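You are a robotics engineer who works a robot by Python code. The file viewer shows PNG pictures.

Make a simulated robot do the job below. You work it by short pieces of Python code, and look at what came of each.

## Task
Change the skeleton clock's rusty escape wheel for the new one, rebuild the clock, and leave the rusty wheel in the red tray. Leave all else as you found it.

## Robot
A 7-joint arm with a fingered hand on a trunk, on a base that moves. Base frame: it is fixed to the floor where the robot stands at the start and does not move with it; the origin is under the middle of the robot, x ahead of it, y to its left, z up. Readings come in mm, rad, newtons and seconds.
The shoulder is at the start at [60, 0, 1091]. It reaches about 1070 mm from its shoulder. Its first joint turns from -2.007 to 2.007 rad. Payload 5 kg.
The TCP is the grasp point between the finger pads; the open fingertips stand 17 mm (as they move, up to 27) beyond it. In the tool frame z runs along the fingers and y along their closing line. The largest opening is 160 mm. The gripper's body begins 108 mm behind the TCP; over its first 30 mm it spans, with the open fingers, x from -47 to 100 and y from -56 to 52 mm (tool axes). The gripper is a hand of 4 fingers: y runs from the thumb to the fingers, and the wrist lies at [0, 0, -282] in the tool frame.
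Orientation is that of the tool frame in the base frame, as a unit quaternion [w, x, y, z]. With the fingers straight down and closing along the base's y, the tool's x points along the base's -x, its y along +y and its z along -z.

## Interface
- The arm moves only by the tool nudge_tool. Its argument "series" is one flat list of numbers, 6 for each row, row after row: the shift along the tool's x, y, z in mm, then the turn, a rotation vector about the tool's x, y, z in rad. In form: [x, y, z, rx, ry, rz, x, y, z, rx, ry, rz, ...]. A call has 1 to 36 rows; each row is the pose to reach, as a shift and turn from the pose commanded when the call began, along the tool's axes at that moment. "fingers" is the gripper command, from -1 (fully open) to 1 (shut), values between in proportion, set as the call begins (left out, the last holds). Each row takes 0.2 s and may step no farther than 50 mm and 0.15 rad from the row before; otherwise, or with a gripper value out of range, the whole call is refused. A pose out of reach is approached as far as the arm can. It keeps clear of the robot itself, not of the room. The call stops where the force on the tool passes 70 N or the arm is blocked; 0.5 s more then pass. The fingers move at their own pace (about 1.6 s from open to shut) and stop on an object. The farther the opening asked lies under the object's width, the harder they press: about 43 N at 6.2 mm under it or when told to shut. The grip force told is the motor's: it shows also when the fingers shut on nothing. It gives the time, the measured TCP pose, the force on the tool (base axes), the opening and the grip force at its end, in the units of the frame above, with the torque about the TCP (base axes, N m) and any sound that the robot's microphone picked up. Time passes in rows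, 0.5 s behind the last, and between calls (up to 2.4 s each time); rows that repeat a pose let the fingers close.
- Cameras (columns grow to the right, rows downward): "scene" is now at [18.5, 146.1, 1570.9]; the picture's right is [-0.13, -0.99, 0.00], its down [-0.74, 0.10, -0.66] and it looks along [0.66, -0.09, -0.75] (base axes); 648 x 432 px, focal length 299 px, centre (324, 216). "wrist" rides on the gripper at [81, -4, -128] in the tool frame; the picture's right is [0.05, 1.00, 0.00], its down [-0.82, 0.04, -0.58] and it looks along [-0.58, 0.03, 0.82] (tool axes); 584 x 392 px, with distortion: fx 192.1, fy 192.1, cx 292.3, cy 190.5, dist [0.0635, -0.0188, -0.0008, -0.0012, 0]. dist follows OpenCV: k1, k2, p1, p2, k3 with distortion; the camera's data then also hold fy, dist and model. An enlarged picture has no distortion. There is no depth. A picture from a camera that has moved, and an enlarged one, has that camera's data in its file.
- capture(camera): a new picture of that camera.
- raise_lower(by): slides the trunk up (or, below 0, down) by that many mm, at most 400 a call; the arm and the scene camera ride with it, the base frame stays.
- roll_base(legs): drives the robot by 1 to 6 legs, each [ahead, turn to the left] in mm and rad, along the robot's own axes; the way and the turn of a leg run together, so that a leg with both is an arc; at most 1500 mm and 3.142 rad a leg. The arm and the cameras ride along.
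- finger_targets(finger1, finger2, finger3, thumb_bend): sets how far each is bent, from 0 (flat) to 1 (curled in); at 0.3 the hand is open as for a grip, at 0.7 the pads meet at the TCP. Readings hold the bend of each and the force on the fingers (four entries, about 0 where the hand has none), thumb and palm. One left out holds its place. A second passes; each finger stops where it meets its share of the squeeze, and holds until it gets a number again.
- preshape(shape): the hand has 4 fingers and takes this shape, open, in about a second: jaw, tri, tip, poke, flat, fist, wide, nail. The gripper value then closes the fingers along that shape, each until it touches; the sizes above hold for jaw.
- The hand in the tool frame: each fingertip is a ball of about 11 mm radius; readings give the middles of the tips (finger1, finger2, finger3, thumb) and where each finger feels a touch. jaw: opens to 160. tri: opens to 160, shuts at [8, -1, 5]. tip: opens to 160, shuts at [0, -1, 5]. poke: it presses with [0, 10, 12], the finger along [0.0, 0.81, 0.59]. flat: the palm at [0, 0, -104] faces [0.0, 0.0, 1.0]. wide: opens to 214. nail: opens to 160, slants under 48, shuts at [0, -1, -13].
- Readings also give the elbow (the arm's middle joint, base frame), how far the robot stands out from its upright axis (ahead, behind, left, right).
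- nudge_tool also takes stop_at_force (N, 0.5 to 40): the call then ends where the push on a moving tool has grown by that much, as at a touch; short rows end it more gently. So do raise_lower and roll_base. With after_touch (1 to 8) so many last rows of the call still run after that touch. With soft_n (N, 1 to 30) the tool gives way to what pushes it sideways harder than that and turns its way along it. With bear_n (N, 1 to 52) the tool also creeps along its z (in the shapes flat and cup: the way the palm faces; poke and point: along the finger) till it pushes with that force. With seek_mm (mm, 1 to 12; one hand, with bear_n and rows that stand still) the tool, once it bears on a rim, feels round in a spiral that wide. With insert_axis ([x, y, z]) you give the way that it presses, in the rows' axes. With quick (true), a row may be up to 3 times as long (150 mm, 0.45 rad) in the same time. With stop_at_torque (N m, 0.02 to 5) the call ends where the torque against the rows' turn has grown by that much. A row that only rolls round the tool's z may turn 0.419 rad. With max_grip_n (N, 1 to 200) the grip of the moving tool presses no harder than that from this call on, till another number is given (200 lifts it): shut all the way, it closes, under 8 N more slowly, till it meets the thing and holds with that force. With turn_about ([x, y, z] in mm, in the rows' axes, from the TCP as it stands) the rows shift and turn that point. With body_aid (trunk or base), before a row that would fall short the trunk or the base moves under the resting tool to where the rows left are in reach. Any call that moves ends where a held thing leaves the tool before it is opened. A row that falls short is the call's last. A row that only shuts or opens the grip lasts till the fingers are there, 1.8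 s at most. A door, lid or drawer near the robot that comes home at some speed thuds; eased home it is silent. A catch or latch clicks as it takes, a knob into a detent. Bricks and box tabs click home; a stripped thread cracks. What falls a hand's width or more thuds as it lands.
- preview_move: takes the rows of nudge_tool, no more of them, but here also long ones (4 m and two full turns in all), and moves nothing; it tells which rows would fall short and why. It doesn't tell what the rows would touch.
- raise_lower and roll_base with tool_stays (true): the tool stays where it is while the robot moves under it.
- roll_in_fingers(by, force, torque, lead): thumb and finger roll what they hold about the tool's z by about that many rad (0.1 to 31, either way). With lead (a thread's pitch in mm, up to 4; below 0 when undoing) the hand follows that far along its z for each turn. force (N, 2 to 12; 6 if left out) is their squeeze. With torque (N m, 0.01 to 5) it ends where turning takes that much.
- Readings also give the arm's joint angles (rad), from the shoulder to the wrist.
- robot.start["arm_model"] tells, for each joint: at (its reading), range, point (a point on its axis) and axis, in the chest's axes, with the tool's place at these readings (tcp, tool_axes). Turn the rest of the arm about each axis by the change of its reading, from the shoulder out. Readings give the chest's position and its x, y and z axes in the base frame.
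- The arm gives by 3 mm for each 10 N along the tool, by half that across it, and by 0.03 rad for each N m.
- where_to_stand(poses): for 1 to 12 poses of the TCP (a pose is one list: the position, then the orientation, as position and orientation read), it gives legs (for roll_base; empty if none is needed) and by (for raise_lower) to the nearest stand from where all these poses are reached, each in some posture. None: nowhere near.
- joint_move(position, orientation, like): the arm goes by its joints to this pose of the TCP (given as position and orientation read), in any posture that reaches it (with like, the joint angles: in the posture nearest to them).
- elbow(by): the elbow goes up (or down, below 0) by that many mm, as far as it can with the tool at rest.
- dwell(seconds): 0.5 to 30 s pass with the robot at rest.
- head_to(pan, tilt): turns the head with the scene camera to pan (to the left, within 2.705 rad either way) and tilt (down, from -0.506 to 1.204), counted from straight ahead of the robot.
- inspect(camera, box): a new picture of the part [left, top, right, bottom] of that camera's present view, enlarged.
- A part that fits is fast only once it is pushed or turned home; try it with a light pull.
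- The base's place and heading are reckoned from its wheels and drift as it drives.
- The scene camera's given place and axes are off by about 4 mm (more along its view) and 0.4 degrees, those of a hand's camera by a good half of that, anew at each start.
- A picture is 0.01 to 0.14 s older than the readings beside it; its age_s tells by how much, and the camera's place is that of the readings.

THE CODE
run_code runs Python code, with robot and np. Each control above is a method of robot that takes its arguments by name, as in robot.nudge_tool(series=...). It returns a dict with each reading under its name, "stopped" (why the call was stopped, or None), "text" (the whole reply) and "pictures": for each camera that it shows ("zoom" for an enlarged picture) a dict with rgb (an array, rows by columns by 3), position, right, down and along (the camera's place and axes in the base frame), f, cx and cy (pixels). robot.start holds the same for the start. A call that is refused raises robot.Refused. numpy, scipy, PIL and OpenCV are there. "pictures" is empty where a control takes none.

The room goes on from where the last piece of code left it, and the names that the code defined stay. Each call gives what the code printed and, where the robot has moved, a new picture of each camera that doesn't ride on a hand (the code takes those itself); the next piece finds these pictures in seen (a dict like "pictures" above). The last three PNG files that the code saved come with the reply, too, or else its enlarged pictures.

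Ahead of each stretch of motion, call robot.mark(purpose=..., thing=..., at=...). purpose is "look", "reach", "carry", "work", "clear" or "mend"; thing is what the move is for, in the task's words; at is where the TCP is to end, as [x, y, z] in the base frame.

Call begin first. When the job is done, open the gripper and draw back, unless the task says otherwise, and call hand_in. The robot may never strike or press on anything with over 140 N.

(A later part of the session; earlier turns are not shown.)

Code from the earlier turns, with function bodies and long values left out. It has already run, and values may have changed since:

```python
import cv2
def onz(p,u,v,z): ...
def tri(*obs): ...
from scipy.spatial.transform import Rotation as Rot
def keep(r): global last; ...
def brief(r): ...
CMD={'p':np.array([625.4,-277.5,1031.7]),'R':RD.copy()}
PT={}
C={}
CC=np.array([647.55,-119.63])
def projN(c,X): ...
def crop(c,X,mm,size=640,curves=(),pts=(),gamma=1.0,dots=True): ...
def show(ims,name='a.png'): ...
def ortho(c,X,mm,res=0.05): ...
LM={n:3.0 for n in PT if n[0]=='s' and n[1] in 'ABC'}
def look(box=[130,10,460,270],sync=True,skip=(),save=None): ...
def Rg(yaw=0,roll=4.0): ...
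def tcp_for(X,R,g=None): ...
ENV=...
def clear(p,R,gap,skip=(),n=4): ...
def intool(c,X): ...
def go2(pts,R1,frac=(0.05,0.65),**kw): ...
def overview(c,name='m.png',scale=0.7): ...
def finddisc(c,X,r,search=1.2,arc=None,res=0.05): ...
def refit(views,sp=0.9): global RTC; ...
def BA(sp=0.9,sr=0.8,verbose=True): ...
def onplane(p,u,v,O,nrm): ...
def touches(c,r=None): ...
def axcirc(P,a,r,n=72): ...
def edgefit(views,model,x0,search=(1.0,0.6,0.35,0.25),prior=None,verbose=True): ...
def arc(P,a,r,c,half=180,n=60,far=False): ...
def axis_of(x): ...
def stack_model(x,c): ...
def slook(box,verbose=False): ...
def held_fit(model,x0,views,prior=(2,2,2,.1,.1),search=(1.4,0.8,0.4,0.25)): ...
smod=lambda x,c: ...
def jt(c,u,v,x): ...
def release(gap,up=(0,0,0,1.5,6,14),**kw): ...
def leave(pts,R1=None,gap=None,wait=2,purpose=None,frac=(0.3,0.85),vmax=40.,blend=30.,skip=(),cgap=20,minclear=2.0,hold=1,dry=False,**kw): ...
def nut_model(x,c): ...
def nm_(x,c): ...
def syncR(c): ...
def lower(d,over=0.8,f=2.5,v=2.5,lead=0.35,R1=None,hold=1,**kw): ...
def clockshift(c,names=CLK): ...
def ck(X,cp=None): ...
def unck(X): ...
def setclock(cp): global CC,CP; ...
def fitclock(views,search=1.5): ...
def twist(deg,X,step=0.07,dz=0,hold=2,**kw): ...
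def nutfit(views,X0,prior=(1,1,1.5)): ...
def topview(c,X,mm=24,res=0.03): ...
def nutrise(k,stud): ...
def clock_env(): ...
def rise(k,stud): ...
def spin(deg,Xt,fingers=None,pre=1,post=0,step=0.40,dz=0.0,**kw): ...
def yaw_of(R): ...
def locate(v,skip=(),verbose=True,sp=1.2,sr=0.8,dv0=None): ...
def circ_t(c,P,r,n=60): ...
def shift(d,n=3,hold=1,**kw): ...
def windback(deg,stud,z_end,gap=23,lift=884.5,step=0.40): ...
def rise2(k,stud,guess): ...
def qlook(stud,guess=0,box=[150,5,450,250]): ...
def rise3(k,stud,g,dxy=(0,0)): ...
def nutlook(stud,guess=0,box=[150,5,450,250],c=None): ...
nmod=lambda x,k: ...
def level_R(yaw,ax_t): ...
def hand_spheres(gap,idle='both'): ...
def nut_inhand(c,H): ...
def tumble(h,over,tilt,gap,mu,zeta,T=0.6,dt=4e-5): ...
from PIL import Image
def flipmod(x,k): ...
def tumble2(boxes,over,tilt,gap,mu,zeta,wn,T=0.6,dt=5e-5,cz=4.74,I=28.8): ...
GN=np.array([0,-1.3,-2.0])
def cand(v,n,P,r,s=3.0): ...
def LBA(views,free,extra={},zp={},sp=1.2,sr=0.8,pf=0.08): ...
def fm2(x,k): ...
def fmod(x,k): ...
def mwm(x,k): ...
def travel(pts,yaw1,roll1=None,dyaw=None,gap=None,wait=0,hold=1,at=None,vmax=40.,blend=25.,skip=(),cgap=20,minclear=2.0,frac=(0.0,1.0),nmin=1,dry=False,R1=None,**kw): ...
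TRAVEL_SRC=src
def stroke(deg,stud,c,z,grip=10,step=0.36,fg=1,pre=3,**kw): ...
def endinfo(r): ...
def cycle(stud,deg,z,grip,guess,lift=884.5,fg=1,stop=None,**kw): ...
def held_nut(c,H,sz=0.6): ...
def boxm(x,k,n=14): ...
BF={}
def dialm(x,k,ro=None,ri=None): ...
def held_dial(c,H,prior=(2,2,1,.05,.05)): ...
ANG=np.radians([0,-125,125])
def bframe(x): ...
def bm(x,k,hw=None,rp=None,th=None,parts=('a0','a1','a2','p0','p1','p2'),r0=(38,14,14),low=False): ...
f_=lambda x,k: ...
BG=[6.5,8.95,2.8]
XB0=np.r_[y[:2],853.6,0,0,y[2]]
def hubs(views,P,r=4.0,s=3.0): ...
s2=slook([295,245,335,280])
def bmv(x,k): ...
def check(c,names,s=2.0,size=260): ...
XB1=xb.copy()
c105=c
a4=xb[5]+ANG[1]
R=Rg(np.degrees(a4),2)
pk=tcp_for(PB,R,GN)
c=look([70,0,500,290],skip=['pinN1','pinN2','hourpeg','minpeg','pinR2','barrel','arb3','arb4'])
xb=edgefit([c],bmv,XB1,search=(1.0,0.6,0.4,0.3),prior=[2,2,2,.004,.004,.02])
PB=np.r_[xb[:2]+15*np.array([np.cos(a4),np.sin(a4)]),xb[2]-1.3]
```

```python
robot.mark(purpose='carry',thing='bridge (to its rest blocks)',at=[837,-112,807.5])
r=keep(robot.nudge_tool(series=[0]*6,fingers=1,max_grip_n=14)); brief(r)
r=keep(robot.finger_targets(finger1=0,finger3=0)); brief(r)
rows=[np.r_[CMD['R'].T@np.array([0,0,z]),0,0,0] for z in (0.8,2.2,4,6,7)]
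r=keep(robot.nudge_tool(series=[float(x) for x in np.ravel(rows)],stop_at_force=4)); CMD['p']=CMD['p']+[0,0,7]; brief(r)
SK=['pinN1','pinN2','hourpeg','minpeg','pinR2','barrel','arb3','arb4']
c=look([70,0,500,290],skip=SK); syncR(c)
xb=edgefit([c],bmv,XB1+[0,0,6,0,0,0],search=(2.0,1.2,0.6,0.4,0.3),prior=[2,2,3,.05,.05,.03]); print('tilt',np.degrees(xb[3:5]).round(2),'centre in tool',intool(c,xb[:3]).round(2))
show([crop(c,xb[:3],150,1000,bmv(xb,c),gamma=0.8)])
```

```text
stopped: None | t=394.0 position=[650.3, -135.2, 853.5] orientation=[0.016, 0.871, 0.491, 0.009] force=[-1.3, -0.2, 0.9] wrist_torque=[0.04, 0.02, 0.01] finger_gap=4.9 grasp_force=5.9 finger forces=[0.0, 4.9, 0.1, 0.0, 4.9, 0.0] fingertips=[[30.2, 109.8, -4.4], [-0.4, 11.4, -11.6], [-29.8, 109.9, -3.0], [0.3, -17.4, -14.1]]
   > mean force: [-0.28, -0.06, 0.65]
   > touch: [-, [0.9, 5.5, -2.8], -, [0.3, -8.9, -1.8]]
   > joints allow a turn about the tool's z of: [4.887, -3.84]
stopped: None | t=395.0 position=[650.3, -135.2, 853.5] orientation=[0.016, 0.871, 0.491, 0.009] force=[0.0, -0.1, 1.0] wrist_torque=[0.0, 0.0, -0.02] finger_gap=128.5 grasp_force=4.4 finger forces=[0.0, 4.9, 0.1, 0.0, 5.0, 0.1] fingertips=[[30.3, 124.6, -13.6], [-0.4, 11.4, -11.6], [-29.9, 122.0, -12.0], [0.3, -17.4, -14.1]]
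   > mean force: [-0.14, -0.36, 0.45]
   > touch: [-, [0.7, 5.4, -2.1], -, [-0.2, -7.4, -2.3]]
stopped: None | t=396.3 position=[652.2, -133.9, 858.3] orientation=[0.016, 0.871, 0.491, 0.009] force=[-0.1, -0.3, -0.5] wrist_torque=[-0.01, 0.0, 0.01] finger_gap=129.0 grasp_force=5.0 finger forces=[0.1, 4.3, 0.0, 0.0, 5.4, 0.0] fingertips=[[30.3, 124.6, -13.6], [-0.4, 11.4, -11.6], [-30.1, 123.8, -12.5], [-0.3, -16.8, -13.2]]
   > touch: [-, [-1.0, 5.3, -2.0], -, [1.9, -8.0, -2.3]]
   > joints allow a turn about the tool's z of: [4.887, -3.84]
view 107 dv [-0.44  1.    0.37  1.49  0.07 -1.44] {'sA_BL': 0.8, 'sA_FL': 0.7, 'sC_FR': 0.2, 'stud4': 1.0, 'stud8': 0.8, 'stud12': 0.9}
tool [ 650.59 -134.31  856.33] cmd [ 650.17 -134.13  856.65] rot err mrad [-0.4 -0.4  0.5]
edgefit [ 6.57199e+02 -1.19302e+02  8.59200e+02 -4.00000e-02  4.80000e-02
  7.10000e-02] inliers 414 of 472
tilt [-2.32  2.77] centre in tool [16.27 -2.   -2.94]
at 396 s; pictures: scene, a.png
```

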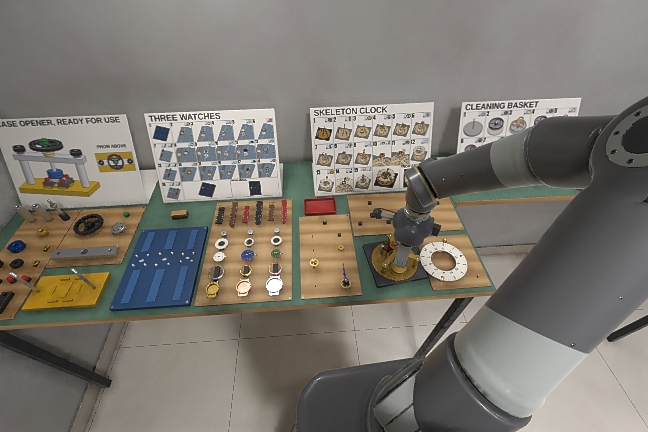

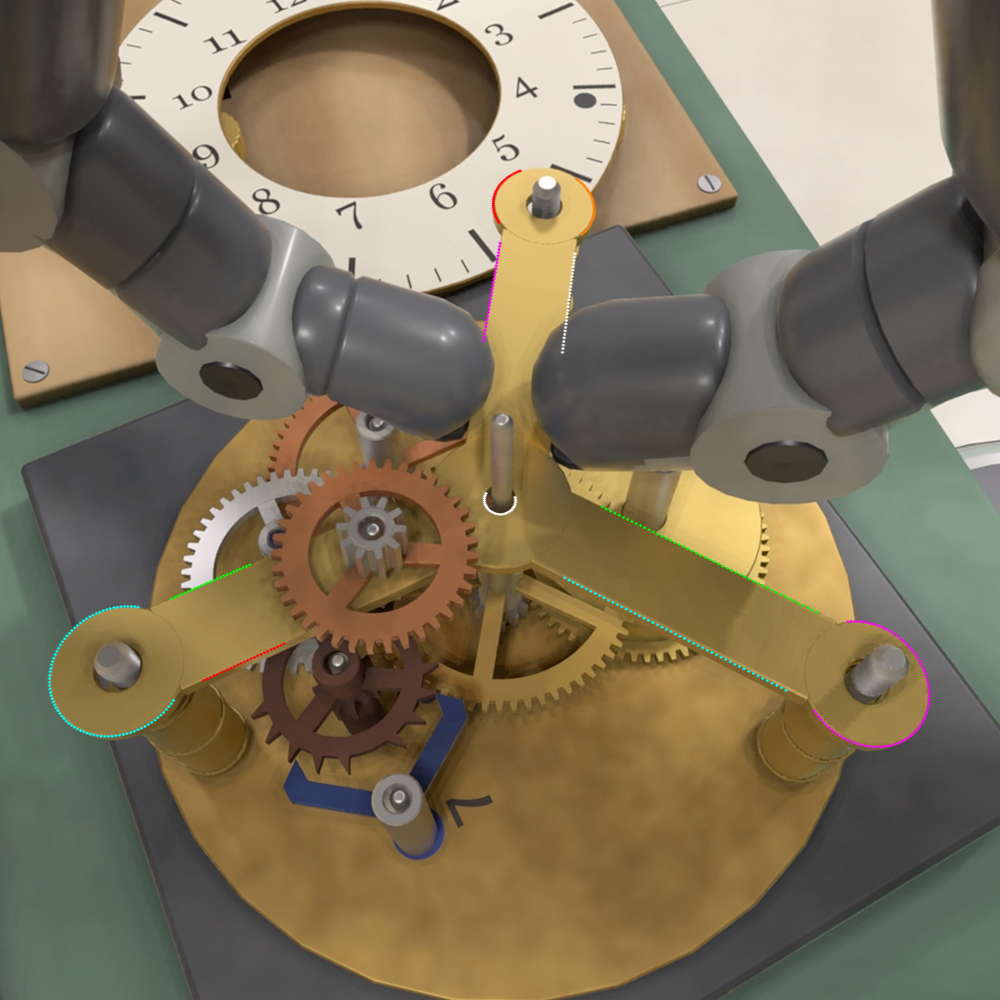

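```python
def held_bridge(c,H,prior=(2,2,2,.05,.05,.03)):
    P=c['tp']+c['tR']@H['c']; Rb=c['tR']@H['R']; a=Rb[:,2]; x0=np.r_[P,a[:2]/a[2],np.arctan2(Rb[1,0],Rb[0,0])]
    x=edgefit([c],bmv,x0,search=(2.0,1.2,0.6,0.4,0.3),prior=prior,verbose=False); P,Rb=bframe(x); H2=dict(c=intool(c,P),R=c['tR'].T@Rb)
    print('bridge',x[:3].round(2),'tilt',np.degrees(x[3:5]).round(2),'yaw',np.degrees(x[5]).round(2),'| in tool',H2['c'].round(2),'normal',np.degrees(H2['R'][:2,2]).round(2)); return x,H2
def pose_for(H,P,yaw):
    R=Rot.from_euler('z',yaw).as_matrix()@H['R'].T; return np.array(P,float)-R@H['c'],R
P,Rb=bframe(xb); HB=dict(c=intool(c,P),R=c['tR'].T@Rb)
p1,R1=pose_for(HB,[*XB1[:2],873.0],XB1[5]); rv=Rot.from_matrix(CMD['R'].T@R1).as_rotvec(); d=p1-CMD['p']; print(d,np.degrees(rv))
rows=[np.r_[CMD['R'].T@np.r_[d[:2]*min(1,t*2.5),d[2]*t],rv*min(1,t*2.5)] for t in (0.06,0.16,0.3,0.45,0.62,0.8,0.94,1)]
r=keep(robot.nudge_tool(series=[float(x) for x in np.ravel(rows)],stop_at_force=4)); CMD['p']=p1; CMD['R']=R1; brief(r)
c=look([70,0,500,290],skip=SK+['stud4','stud8','stud12']); syncR(c); xb,HB=held_bridge(c,HB)
s=slook([345,170,470,215]); o,g=ortho(s,[950,-190,802.5],240,0.4)
o=o.copy(); 
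for xx in (940,960,980): cv2.line(o,(0,int(300-(xx-950)/0.4)),(20,int(300-(xx-950)/0.4)),(255,0,0),1); cv2.putText(o,str(xx),(24,int(304-(xx-950)/0.4)),0,0.45,(255,0,0),1)
show([crop(c,xb[:3],150,len(o),bmv(xb,c),gamma=0.8),dict(im=o)])
```

```text
[-0.72834349 -0.55942285 13.35005183] [3.40840117 1.16484821 0.12505523]
stopped: None | t=398.2 position=[649.6, -135.0, 873.2] orientation=[-0.016, 0.87, 0.493, 0.004] force=[-0.4, 0.4, -1.8] wrist_torque=[-0.03, 0.0, 0.03] finger_gap=129.0 grasp_force=4.7 finger forces=[0.0, 4.7, 0.1, 0.0, 4.8, 0.0] fingertips=[[30.3, 124.6, -13.6], [-0.4, 11.4, -11.6], [-30.1, 123.8, -12.5], [-0.3, -16.8, -13.2]]
   > touch: [-, [-0.3, 5.8, -1.7], -, [-0.9, -7.6, -1.6]]
   > joints allow a turn about the tool's z of: [5.061, -3.665]
view 108 dv [-1.04  0.9   0.96  0.39  0.39  0.36] {'sA_BL': 0.9, 'sA_FL': 0.6, 'sC_FR': 0.2, 'pinN3': 0.7}
tool [ 649.98 -133.78  870.52] cmd [ 649.86 -134.87  869.68] rot err mrad [-0.6 -1.5  4.2]
bridge [ 656.78 -118.93  873.8 ] tilt [0.16 0.07] yaw 4.02 | in tool [16.3  -1.9  -2.91] normal [ 1.33 -1.2 ]
at 398 s; pictures: scene, a.png
```

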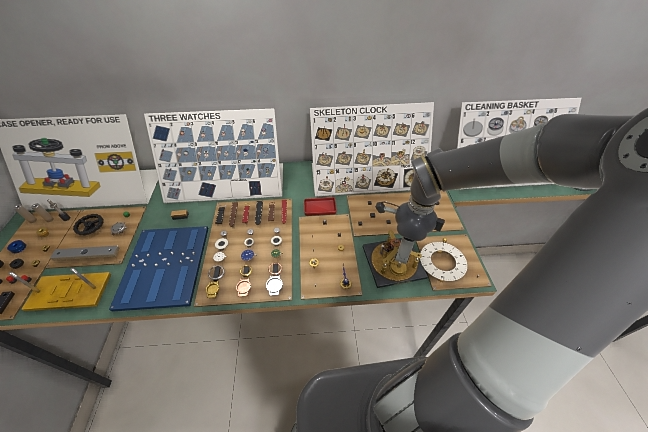

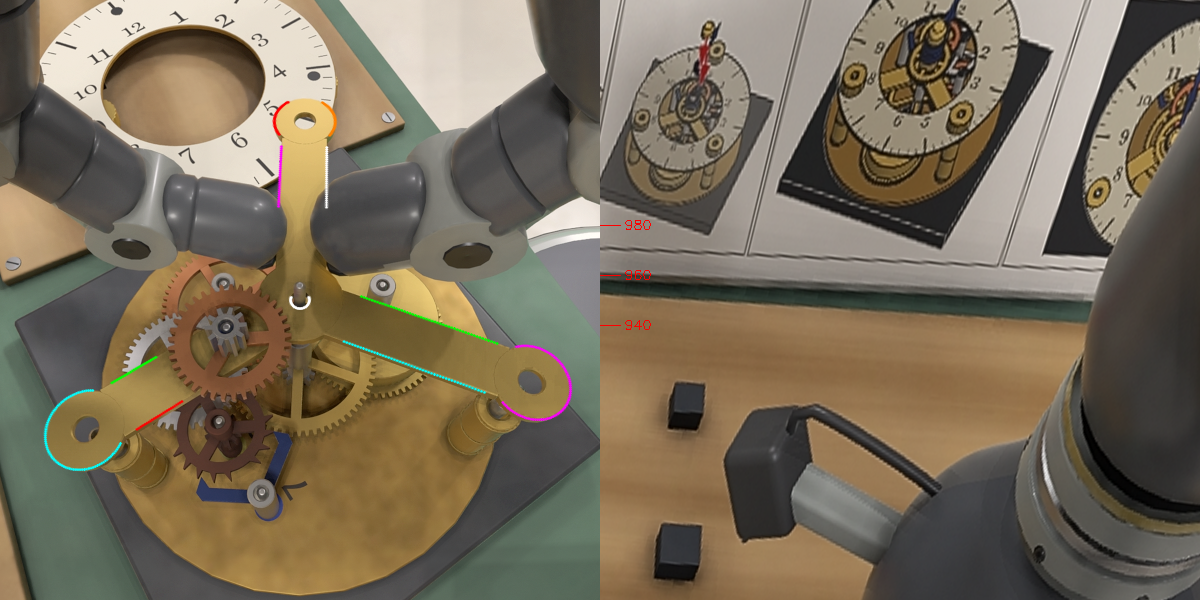

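```python
ENV['card']=('box',957,1100,-380,-10,797,1080); del ENV['bridge'],ENV['mwdisc'],ENV['mw']
for n in ('b12','bc','b8','b4'): b=BF[n]; ENV[n]=('box',b[0]-b[3]-.4,b[0]+b[3]+.4,b[1]-b[3]-.4,b[1]+b[3]+.4,802,810.6)
for n in ('4','8','12'): ENV['pillar'+n]=('cyl',*PT['stud'+n][:2],6.8,816,850.5)
ENV['pallet']=('cyl',*onz(c105,732/0.6,315/0.6,849.5)[:2],3.7,816,849.6); print(ENV['pallet'])
BREST=np.array([842.3,-99.5,813.3]); YR=np.radians(-11.5); pk,R=pose_for(HB,BREST,YR); print(pk,clear(pk,R,5,n=5))
up,_=pose_for(HB,[*XB1[:2],893],XB1[5])
travel([up,[770,-122,892],pk+[0,0,38],pk+[0,0,6]],yaw_of(R),R1=R,cgap=5,hold=2,vmax=28,blend=22,frac=(0.25,0.8),skip=('stack',))
c=look([70,0,500,290],skip=SK+['stud4','stud8','stud12']); syncR(c); xb,HB=held_bridge(c,HB); overview(c,'m.png',0.5)
```

```text
('cyl', np.float64(670.7787413122364), np.float64(-77.95750489724918), 3.7, 816, 849.6)
[ 831.78726655 -111.99267181  809.97915097] [(('idle', 'card'), np.float64(6.0)), (('finger', 'bc'), np.float64(6.6)), (('thumb', 'bc'), np.float64(7.2)), (('idle', 'd1'), np.float64(14.7)), (('thumb', 'b8'), np.float64(20.9))]
15 rows; turn -16 clearance [(('idle', 'card'), 6.0), (('finger', 'bc'), 10.8), (('thumb', 'bc'), 11.5), (('idle', 'd1'), 17.5)]
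stopped: None | t=401.2 position=[831.2, -113.4, 816.7] orientation=[-0.013, 0.928, 0.371, 0.007] force=[0.8, 1.0, -0.6] wrist_torque=[-0.01, 0.01, 0.0] finger_gap=129.0 grasp_force=4.6 finger forces=[0.0, 4.4, 0.0, 0.0, 4.5, 0.0] fingertips=[[30.3, 124.6, -13.6], [-0.4, 11.4, -11.6], [-30.1, 123.8, -12.5], [-0.3, -16.8, -13.2]]
   > mean force: [-0.12, -0.06, -0.62]
   > touch: [-, [0.1, 4.7, -1.7], -, [-1.0, -8.2, -2.0]]
   > joints allow a turn about the tool's z of: [4.189, -3.84]
view 110 dv [-0.48  0.77 -0.15 -0.02  0.06 -1.56] {'sA_BL': 1.0, 'sB_FL': 0.3, 'sC_BR': 0.3}
tool [ 831.82 -112.73  815.  ] cmd [ 831.79 -111.99  815.98] rot err mrad [0.8 0.5 1.8]
bridge [ 842.21 -100.23  817.97] tilt [0.02 0.91] yaw -11.17 | in tool [16.21 -1.95 -2.55] normal [ 1.98 -1.9 ]
at 401 s; pictures: scene, m.png
```

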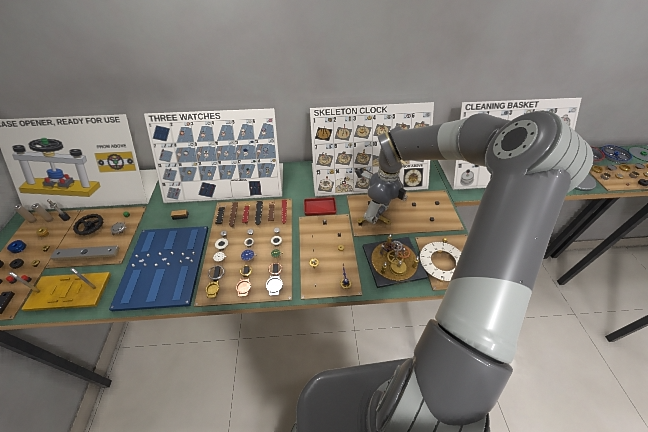

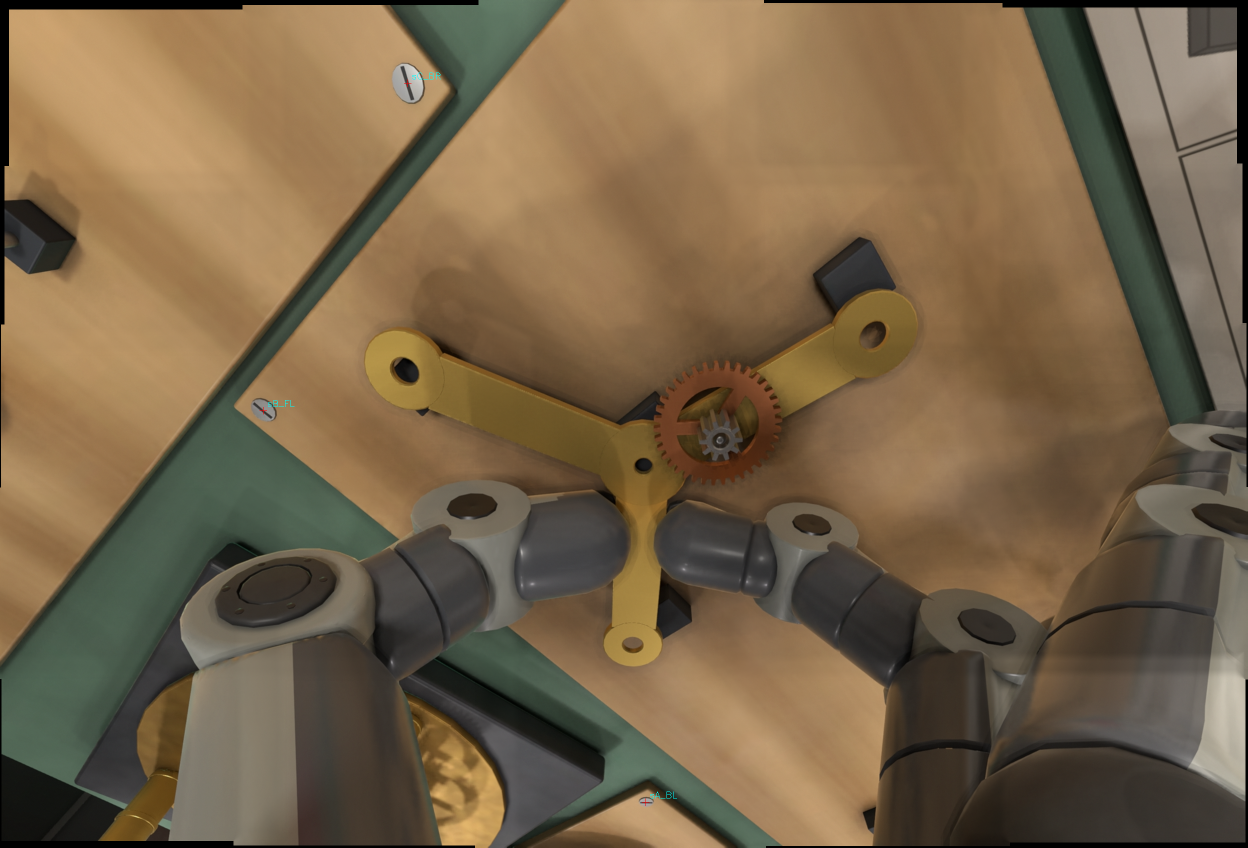

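```python
r=lower([0.6,0.6,813.3-xb[2]],over=0.7,f=2.0,v=2.0)
c=look([70,0,500,290],skip=SK+['stud4','stud8','stud12']); syncR(c); xb,HB=held_bridge(c,HB)
BGRIP=dict(p=c['tp'].copy(),R=c['tR'].copy(),x=xb.copy(),H=dict(HB))
s=slook([355,225,435,295]); sM=s; show([crop(s,np.r_[CC+[15,5],840],110,1000,gamma=0.8)])
```

```text
stopped: None | t=402.4 position=[831.7, -112.5, 811.6] orientation=[-0.013, 0.928, 0.371, 0.007] force=[0.0, -0.2, -1.0] wrist_torque=[-0.01, 0.0, 0.01] finger_gap=129.0 grasp_force=4.6 finger forces=[0.0, 4.4, 0.0, 0.0, 4.4, 0.0] fingertips=[[30.3, 124.6, -13.6], [-0.4, 11.4, -11.6], [-30.1, 123.8, -12.5], [-0.3, -16.8, -13.2]]
   > touch: [-, [-0.6, 5.1, -2.4], -, [-1.0, -8.6, -1.8]]
   > joints allow a turn about the tool's z of: [4.014, -3.84]
view 111 dv [-1.11  1.34 -0.53  0.04  0.07 -1.98] {'sA_BL': 0.8, 'sB_FL': 0.3, 'sC_BR': 0.2}
tool [ 832.15 -112.2   810.63] cmd [ 832.42 -112.13  809.63] rot err mrad [-0.1 -1.8  0.2]
bridge [842.53 -99.67 813.69] tilt [-0.08  1.01] yaw -11.14 | in tool [16.23 -1.97 -2.62] normal [ 2.05 -1.97]
at 402 s; pictures: scene, a.png
```

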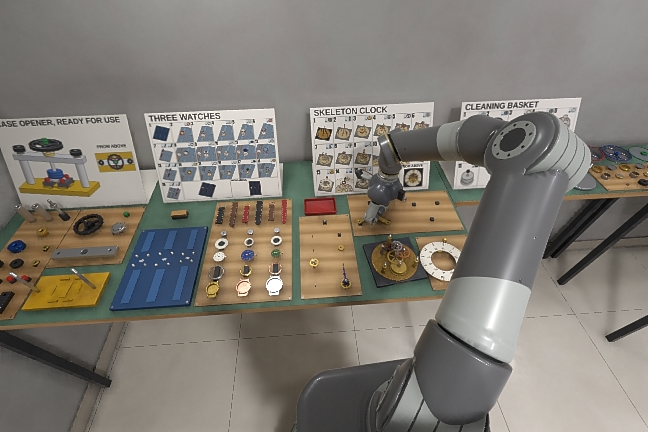

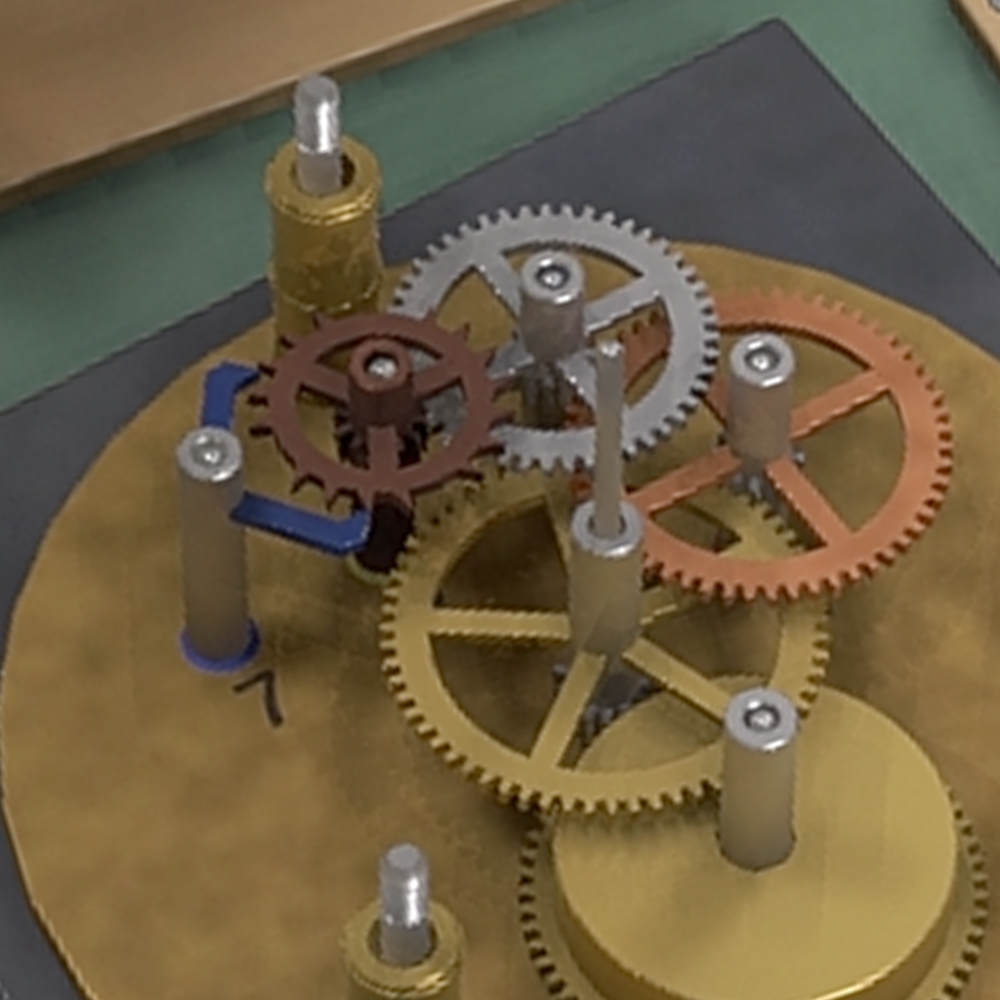

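```python
vs=[C[105],C[107],C[108],sM]
def hubm(x,k): return [arc(np.array(x[:3]),[0,0,1],x[3],k),arc(np.array(x[:3]),[0,0,1],x[4],k,80,far=True)]
E0=onz(c105,787/0.6+(c105['cx']-C[104]['cx']),418/0.6+(c105['cy']-C[104]['cy']),849.5); P0=onz(c105,732/0.6+(c105['cx']-C[104]['cx']),315/0.6+(c105['cy']-C[104]['cy']),849.5); print(E0,P0)
xp=edgefit(vs,hubm,[*P0,2.05,3.5],search=(1.0,0.6,0.4,0.25),prior=[2,2,1,.3,.3])
xe=edgefit([C[108],sM],hubm,[*E0,2.05,3.5],search=(1.0,0.6,0.4,0.25),prior=[2,2,.3,.3,.3])
def escm(x,k):
    a=[0,0,1]; P=lambda z:np.array([x[0],x[1],z])
    return [arc(P(x[2]),a,2.05,k),arc(P(x[2]),a,x[5],k,70),arc(P(x[3]),a,x[4],k,180,n=120)]
xr=edgefit([C[108],sM],escm,[*xe[:3],843,9.7,3.5],search=(1.2,0.6,0.4,0.25),prior=[1,1,.3,2,1,.3])
xn=edgefit([C[57],s2,C[15]],lambda x,k:escm(x,k)[:2 if k is C[15] else 3],[668,119.5,837.5,831,9.7,3.5],search=(1.4,0.8,0.4,0.25),prior=[2,2,2,2,1,.3])
ims=[crop(k,np.r_[xr[:2],845],50,500,escm(xr,k)+hubm(xp,k)+[arc(np.r_[xr[:2],xr[3]],[0,0,1],15,k,n=100)],gamma=0.6)['im'] for k in (C[105],C[108],sM)]+[crop(k,np.r_[xn[:2],826],50,500,escm(xn,k)+[arc(np.r_[xn[:2],802.5],[0,0,1],3.6,k,90)],gamma=0.8)['im'] for k in (C[57],s2,C[15])]
Image.fromarray(np.vstack([np.hstack(ims[:3]),np.hstack(ims[3:])])).save('a.png')
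```

```text
[ 688.20053796 -108.21544246  849.5       ] [686.4400563  -86.41878343 849.5       ]
edgefit [686.703 -86.066 849.651   1.42    3.785] inliers 274 of 485
edgefit [ 688.378 -108.436  849.131    1.825    3.487] inliers 183 of 245
edgefit [ 688.256 -108.195  849.646  842.351    9.285    3.515] inliers 307 of 486
edgefit [668.79  119.818 837.338 830.289   9.553   2.076] inliers 365 of 606
at 402 s; pictures: a.png
```

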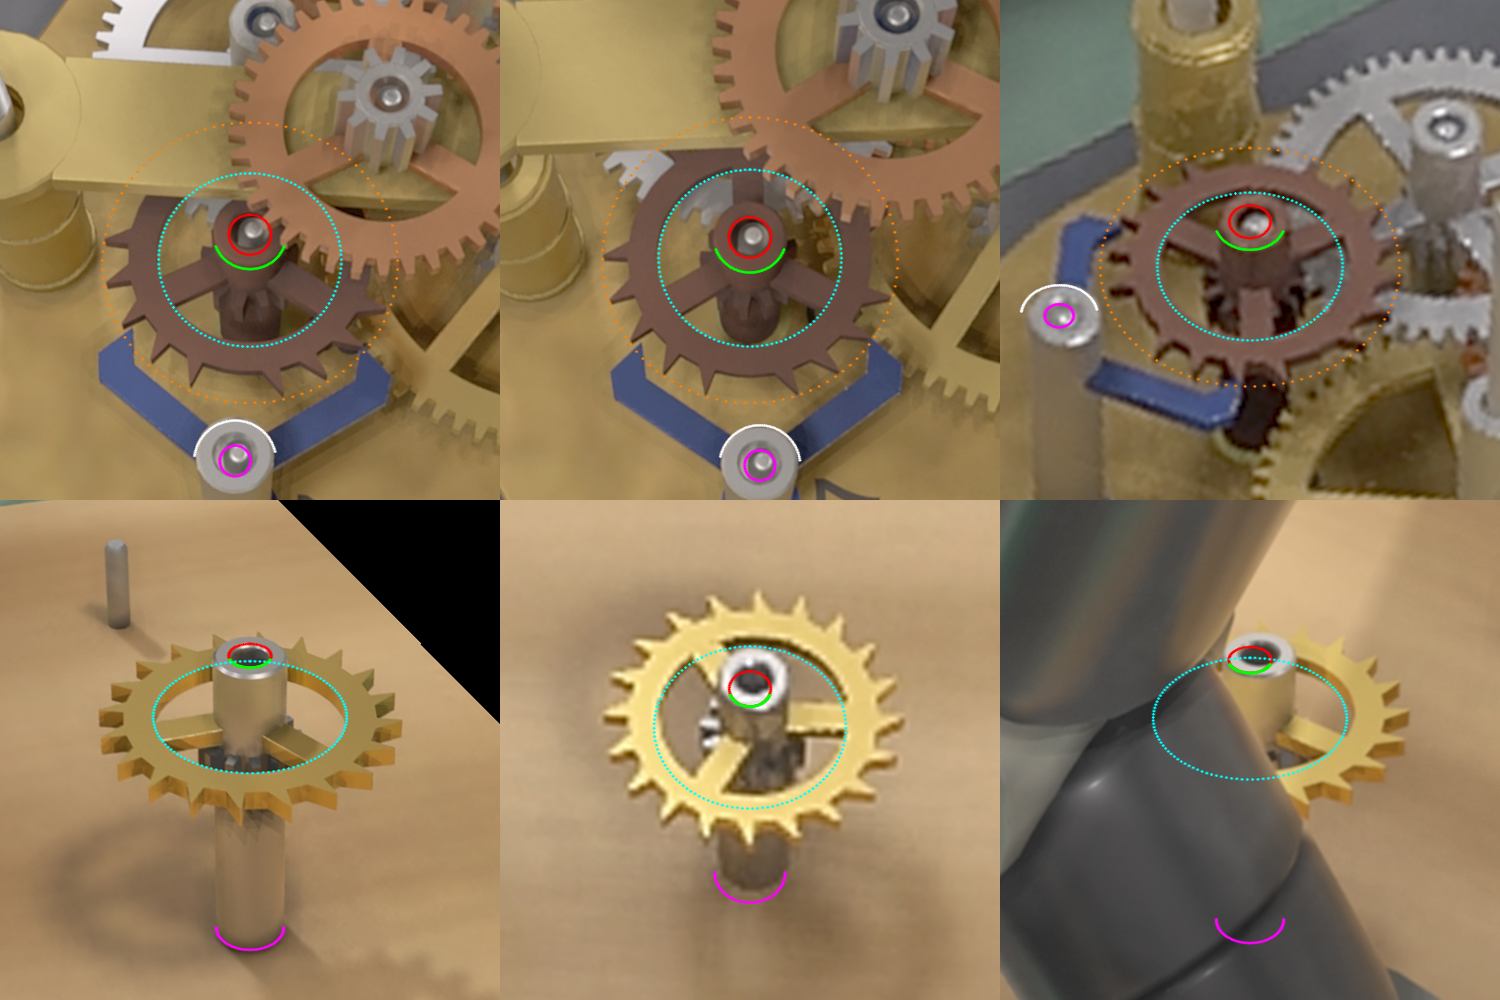

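```python
ESC=xr[:3].copy(); PT['pallet']=xp[:3].copy(); NEW=xn[:3].copy()
ENV['pallet']=('cyl',*xp[:2],3.8,816,849.7); ENV['centrehub']=('cyl',*CC,4.1,816,849.6); ENV['stack']=('cyl',*CC,1.6,850,881.8); ENV['newwheel']=('cyl',*NEW[:2],15.2,802,830.5); ENV['newtube']=('cyl',*NEW[:2],3.7,802,837.5)
ENV['bridgep']=('cyl',*xb[:2],67,802,813.8); ENV['mwp']=('cyl',*(xb[:2]+20*np.array([np.cos(xb[5]),np.sin(xb[5])])),5,802,824)
for yaw in (-232,-226,-222,-218,-214,-210,-45,-40,-35,-30):
    R=Rg(yaw,-1); p=tcp_for(ESC-[0,0,2.2],R,GN)
    print(yaw,[(k,float(v)) for k,v in clear(p,R,8,n=3)],[(k,float(v)) for k,v in clear(p+[0,0,20],R,8,n=1)])
```

```text
-232 [(('finger', 'stack'), -3.4), (('finger', 'centrehub'), 0.7), (('idle', 'pillar4'), 2.3)] [(('finger', 'stack'), -3.4)]
-226 [(('finger', 'stack'), 0.0), (('finger', 'centrehub'), 2.5), (('thumb', 'pallet'), 2.8)] [(('finger', 'stack'), 0.0)]
-222 [(('thumb', 'pallet'), 2.0), (('finger', 'stack'), 2.3), (('finger', 'arb3'), 2.4)] [(('finger', 'stack'), 2.3)]
-218 [(('thumb', 'pallet'), 1.1), (('finger', 'arb3'), 1.5), (('idle', 'pillar4'), 1.8)] [(('finger', 'stack'), 4.2)]
-214 [(('idle', 'pillar4'), -2.9), (('idle', 'stud4'), -0.7), (('thumb', 'pallet'), 0.3)] [(('idle', 'pillar4'), 1.3)]
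-210 [(('idle', 'pillar4'), -6.1), (('idle', 'stud4'), -4.4), (('thumb', 'pallet'), -0.5)] [(('idle', 'stud4'), -0.9)]
-45 [(('thumb', 'stack'), -4.0), (('thumb', 'arb4'), 2.8), (('thumb', 'centrehub'), 3.4)] [(('thumb', 'stack'), -2.3)]
-40 [(('thumb', 'stack'), -1.1), (('thumb', 'arb4'), 1.7), (('finger', 'pallet'), 2.5)] [(('thumb', 'stack'), -0.1)]
-35 [(('thumb', 'arb4'), 0.6), (('finger', 'pallet'), 1.4), (('thumb', 'stack'), 1.7)] [(('thumb', 'stack'), 2.3)]
-30 [(('thumb', 'arb4'), -0.3), (('finger', 'pallet'), 0.3), (('thumb', 'arb3'), 4.1)] [(('thumb', 'stack'), 4.6)]
at 402 s; pictures: none, as the robot has not moved
```

```python
R=Rg(-221,-1); pkE=tcp_for(ESC-[0,0,2.2],R,GN)
robot.mark(purpose='reach',thing='rusty escape wheel',at=pkE.round(1).tolist())
travel([CMD['p']+[0,0,45],[740,-108,900],pkE+[0,0,48],pkE+[0,0,9]],-221,-1,gap=11,wait=2,cgap=11,hold=2,frac=(0.15,0.7),blend=22,vmax=36,skip=('bridgep',),minclear=1.5)
SK=['pinN1','pinN2','hourpeg','minpeg','pinR2']
c=look([70,0,500,290],skip=SK+['barrel','arb3']); syncR(c); overview(c,'m.png',0.6)
```

```text
Traceback (most recent call last):
  File "code155", line 4, in <module>
    travel([CMD['p']+[0,0,45],[740,-108,900],pkE+[0,0,48],pkE+[0,0,9]],-221,-1,gap=11,wait=2,cgap=11,hold=2,frac=(0.15,0.7),blend=22,vmax=36,skip=('bridgep',),minclear=1.5)
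    ~~~~~~^^^^^^^^^^^^^^^^^^^^^^^^^^^^^^^^^^^^^^^^^^^^^^^^^^^^^^^^^^^^^^^^^^^^^^^^^^^^^^^^^^^^^^^^^^^^^^^^^^^^^^^^^^^^^^^^^^^^^^^^^^^^^^^^^^^^^^^^^^^^^^^^^^^^^^^^^^^^^^^^^^
TypeError: unsupported operand type(s) for *: 'NoneType' and 'int'
at 402 s; pictures: none, as the robot has not moved
```

```python
TRAVEL_SRC=TRAVEL_SRC.replace("/0.145/(frac[1]-frac[0]))))","/0.1395/(frac[1]-frac[0]))))"); exec(TRAVEL_SRC,globals())
travel([CMD['p']+[0,0,45],[740,-108,900],pkE+[0,0,48],pkE+[0,0,9]],-221,-1,gap=11,wait=2,cgap=11,hold=2,frac=(0.15,0.75),blend=22,vmax=36,skip=('bridgep',),minclear=1.5)
SK=['pinN1','pinN2','hourpeg','minpeg','pinR2']
c=look([70,0,500,290],skip=SK+['barrel','arb3']); syncR(c); overview(c,'m.png',0.6)
```

```text
24 rows; turn -85 clearance [(('finger', 'stack'), 2.7), (('idle', 'card'), 5.5), (('idle', 'pillar4'), 6.7), (('thumb', 'pallet'), 8.6)]
stopped: None | t=407.8 position=[688.1, -109.4, 856.0] orientation=[-0.008, 0.936, -0.351, 0.002] force=[-0.1, 1.4, -0.1] wrist_torque=[0.02, 0.0, 0.0] finger_gap=10.5 grasp_force=0.1 finger forces=[0.0, 0.1, 0.0, 0.0, 0.1, 0.0] fingertips=[[30.1, 124.2, -15.4], [0.4, 16.4, -11.9], [-30.1, 122.0, -12.1], [0.2, -18.0, -13.2]]
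   > mean force: [0.03, -0.15, 0.39]
   > joints allow a turn about the tool's z of: [3.142, -5.585]
view 113 dv [ 0.37  2.39 -0.05  0.32 -4.64 -1.38] {'sA_FL': 0.3, 'sB_FL': 0.3, 'stud4': 0.3, 'stud8': 0.9, 'arb4': 2.9, 'mwpin': 0.6}
tool [ 687.01 -108.34  854.69] cmd [ 687.43 -109.15  854.42] rot err mrad [ 1.5 -2.3 -3.2]
at 408 s; pictures: scene, m.png
```

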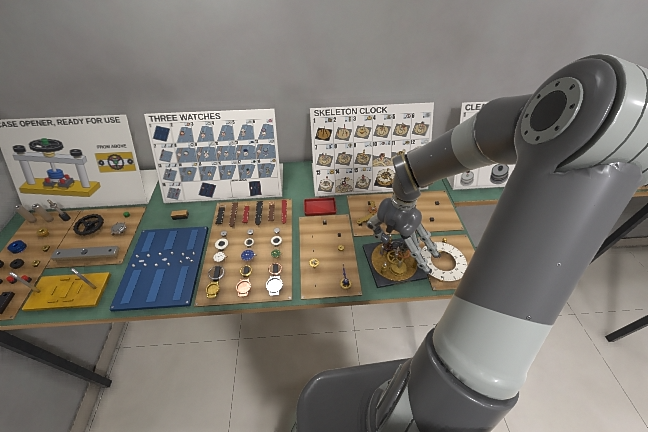

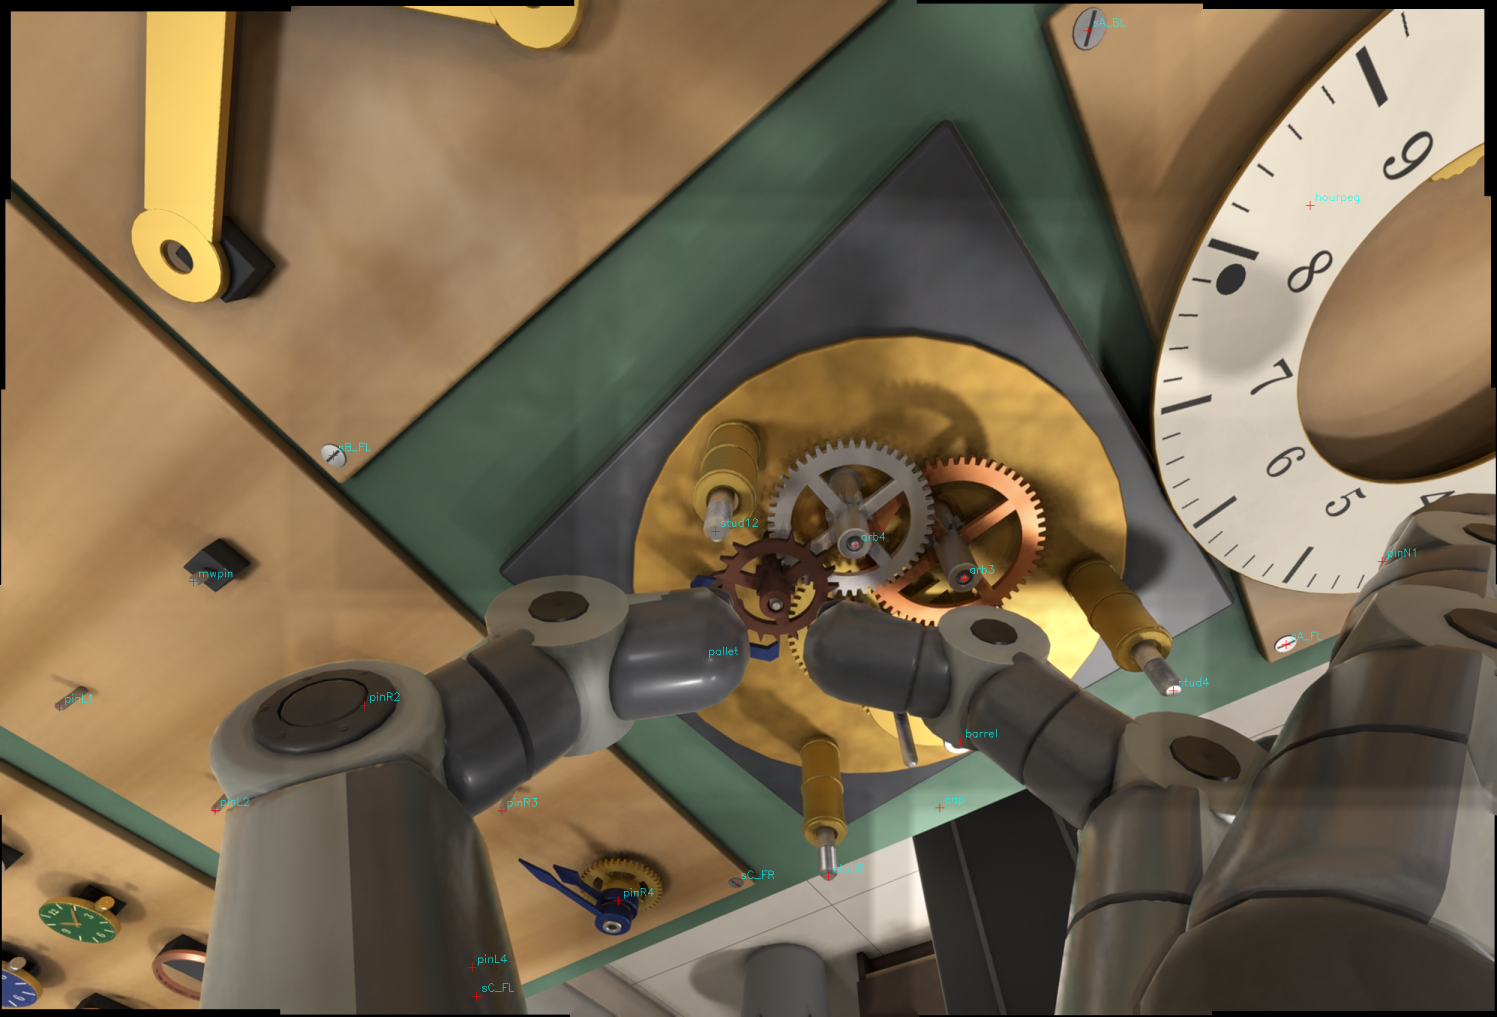

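```python
c113=c
def pinm(x,k): return [arc(np.array(x[:3]),[0,0,1],x[3],k,n=40)]
obs=[]
for k in (c113,C[105],C[108]):
    X,sc=finddisc(k,ESC-[0,0,1],0.85,1.2,res=0.04); obs.append((k,*projN(k,X)[0])); print(X.round(2),round(sc,2))
PIN,e_=tri(*obs); print(PIN,e_)
def escw(x,k,zd=7.2):
    P=np.array(x[:3]); a=axis_of(x); return [arc(P,a,2.05,k,110,far=True),arc(P,a,3.55,k,70),arc(P-a*zd,a,9.4,k,70,n=70),arc(P-a*zd,a,9.4,k,35,far=True,n=40)]
xr2=edgefit([c113,C[108]],escw,[*ESC,0,0],search=(0.8,0.5,0.3),prior=[1,1,1,.02,.02])
show([crop(k,ESC-[0,0,3],36,520,escw(xr2,k)+pinm([*PIN,0.85],k),gamma=0.5) for k in (c113,C[108])])
```

```text
[ 687.25 -108.37  848.65] 0.61
[ 688.02 -109.08  848.65] 0.55
[ 687.96 -108.67  848.65] 0.71
[ 687.9 -108.6  849.7] [0.2, 0.1, 0.2]
edgefit [ 6.88196e+02 -1.08378e+02  8.49088e+02  3.90000e-02 -5.00000e-03] inliers 262 of 465
at 408 s; pictures: a.png
```

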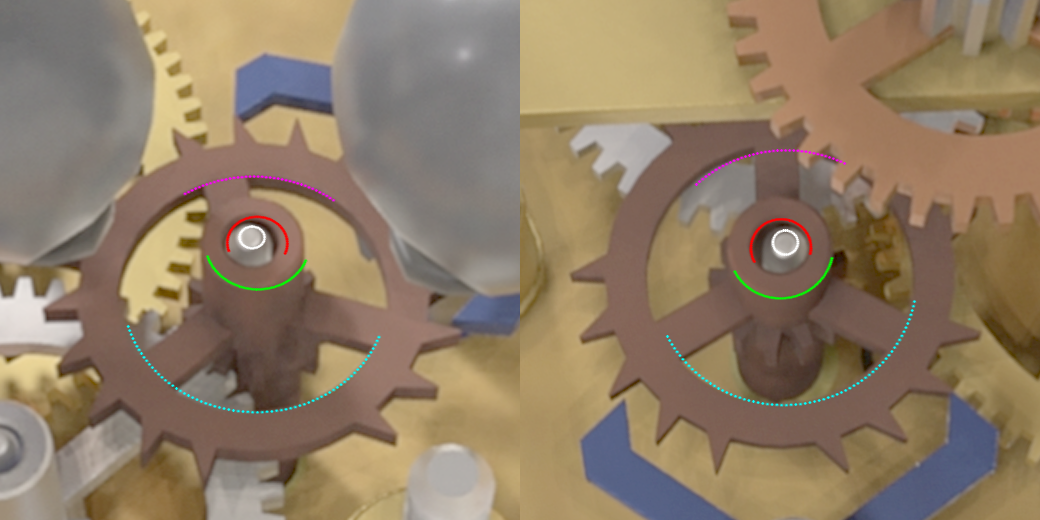

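```python
PT['escpin']=np.array([687.9,-108.6,849.6]); R=Rg(-221,-1); pkE=tcp_for([*(xr2[:2]*0.5+PIN[:2]*0.5),847.1],R,GN); print(pkE-CMD['p'])
r=lower(pkE-CMD['p'],over=0,f=2.0,v=3,R1=R,hold=0)
c=look([70,0,500,290],skip=SK+['barrel','arb3','arb4']); syncR(c); print('pin in tool',intool(c,PT['escpin']).round(2))
show([crop(c,ESC,50,700,gamma=0.6,pts=[PT['escpin']])])
```

```text
[ 0.20831466 -1.10332154 -9.61218234]
stopped: None | t=409.2 position=[687.9, -109.8, 846.7] orientation=[-0.008, 0.936, -0.351, 0.002] force=[-0.7, 1.0, -0.5] wrist_torque=[-0.01, 0.02, 0.03] finger_gap=10.5 grasp_force=0.0 finger forces=[0.0, 0.0, 0.0, 0.0, 0.0, 0.1] fingertips=[[30.1, 124.2, -15.4], [0.4, 16.4, -11.9], [-30.1, 122.0, -12.1], [0.2, -18.0, -13.2]]
   > joints allow a turn about the tool's z of: [2.967, -5.585]
view 114 dv [ 0.01  1.45 -0.57  1.92 -1.04 -0.17] {'sA_FL': 0.6, 'sB_FL': 1.8, 'pinL1': 0.4, 'pinL2': 0.5, 'stud8': 0.3, 'stud12': 0.8, 'mwpin': 3.8}
tool [ 687.4  -109.26  845.35] cmd [ 687.22 -109.44  845.08] rot err mrad [ 1.9  1.8 -2.7]
pin in tool [-0.06 -0.9  -4.23]
at 409 s; pictures: scene, a.png
```

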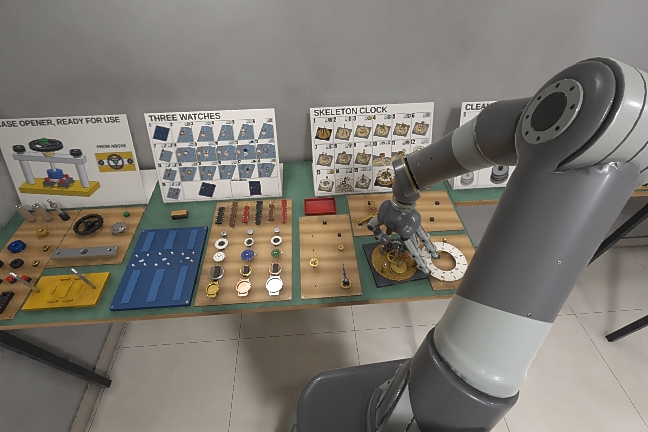

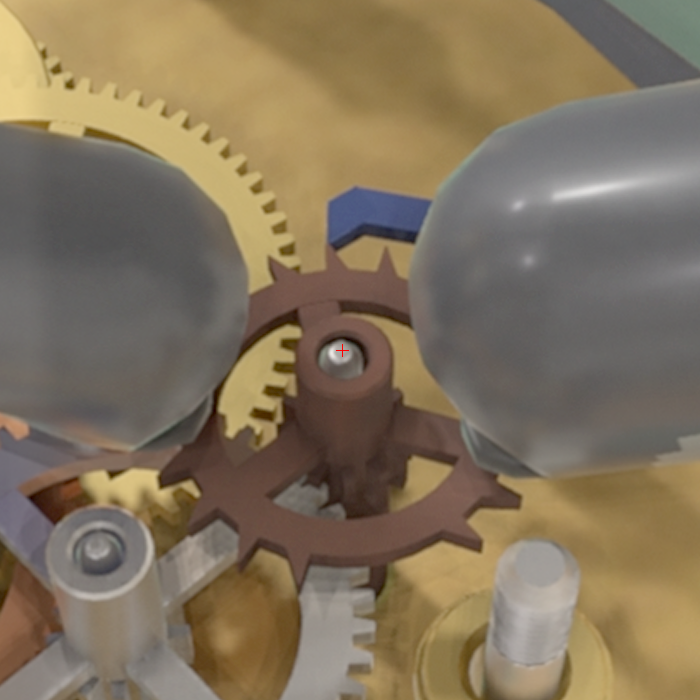

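```python
robot.mark(purpose='carry',thing='rusty escape wheel (to the red tray)',at=[913,78,832])
r=keep(robot.nudge_tool(series=[0]*12,fingers=1,max_grip_n=6)); brief(r)
rows=[np.r_[CMD['R'].T@np.array([0,0,z]),0,0,0] for z in (1,3,6,10,15,20,25,30,35,39,42,43)]
r=keep(robot.nudge_tool(series=[float(x) for x in np.ravel(rows)],stop_at_force=3)); CMD['p']=CMD['p']+[0,0,43]; brief(r)
c=look([70,0,500,290],skip=SK+['barrel','arb3','arb4']); syncR(c)
show([crop(c,c['tp']-[0,0,18],70,900,gamma=0.55,pts=[PT['escpin']])])
```

```text
stopped: None | t=410.7 position=[687.8, -109.9, 846.8] orientation=[-0.009, 0.936, -0.351, 0.002] force=[-0.2, 0.4, 0.0] wrist_torque=[0.0, 0.01, 0.02] finger_gap=0.0 grasp_force=5.7 finger forces=[0.1, 5.4, 0.0, 0.1, 4.9, 0.1] fingertips=[[30.5, 109.6, -3.6], [0.2, 9.8, -12.3], [-30.1, 109.6, -2.6], [-0.7, -13.6, -14.1]]
   > mean force: [-0.2, 0.02, 0.47]
   > touch: [-, [-0.2, 2.3, -2.8], -, [-0.1, -4.8, -1.7]]
   > joints allow a turn about the tool's z of: [2.967, -5.585]
stopped: None | t=413.4 position=[688.5, -110.1, 890.2] orientation=[-0.009, 0.936, -0.352, 0.003] force=[-0.3, 0.4, -0.4] wrist_torque=[0.01, 0.02, 0.03] finger_gap=0.0 grasp_force=5.7 finger forces=[0.0, 5.0, 0.1, 0.1, 5.0, 0.0] fingertips=[[30.1, 93.9, 3.8], [0.2, 9.8, -12.3], [-30.0, 96.0, 4.7], [-0.7, -13.6, -14.1]]
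   > touch: [-, [0.0, 2.0, -2.7], -, [0.5, -2.9, -0.9]]
   > joints allow a turn about the tool's z of: [3.316, -5.411]
view 115 dv [-0.13  1.37 -0.2   3.53 -0.49 -1.01] {'sA_BL': 0.8, 'sB_FL': 0.4, 'sC_BR': 0.3, 'stud4': 0.9, 'stud8': 1.2, 'mwpin': 0.2}
tool [ 688.18 -108.74  888.31] cmd [ 687.4  -109.26  888.35] rot err mrad [ 3.  -1.1 -1.5]
at 413 s; pictures: scene, a.png
```

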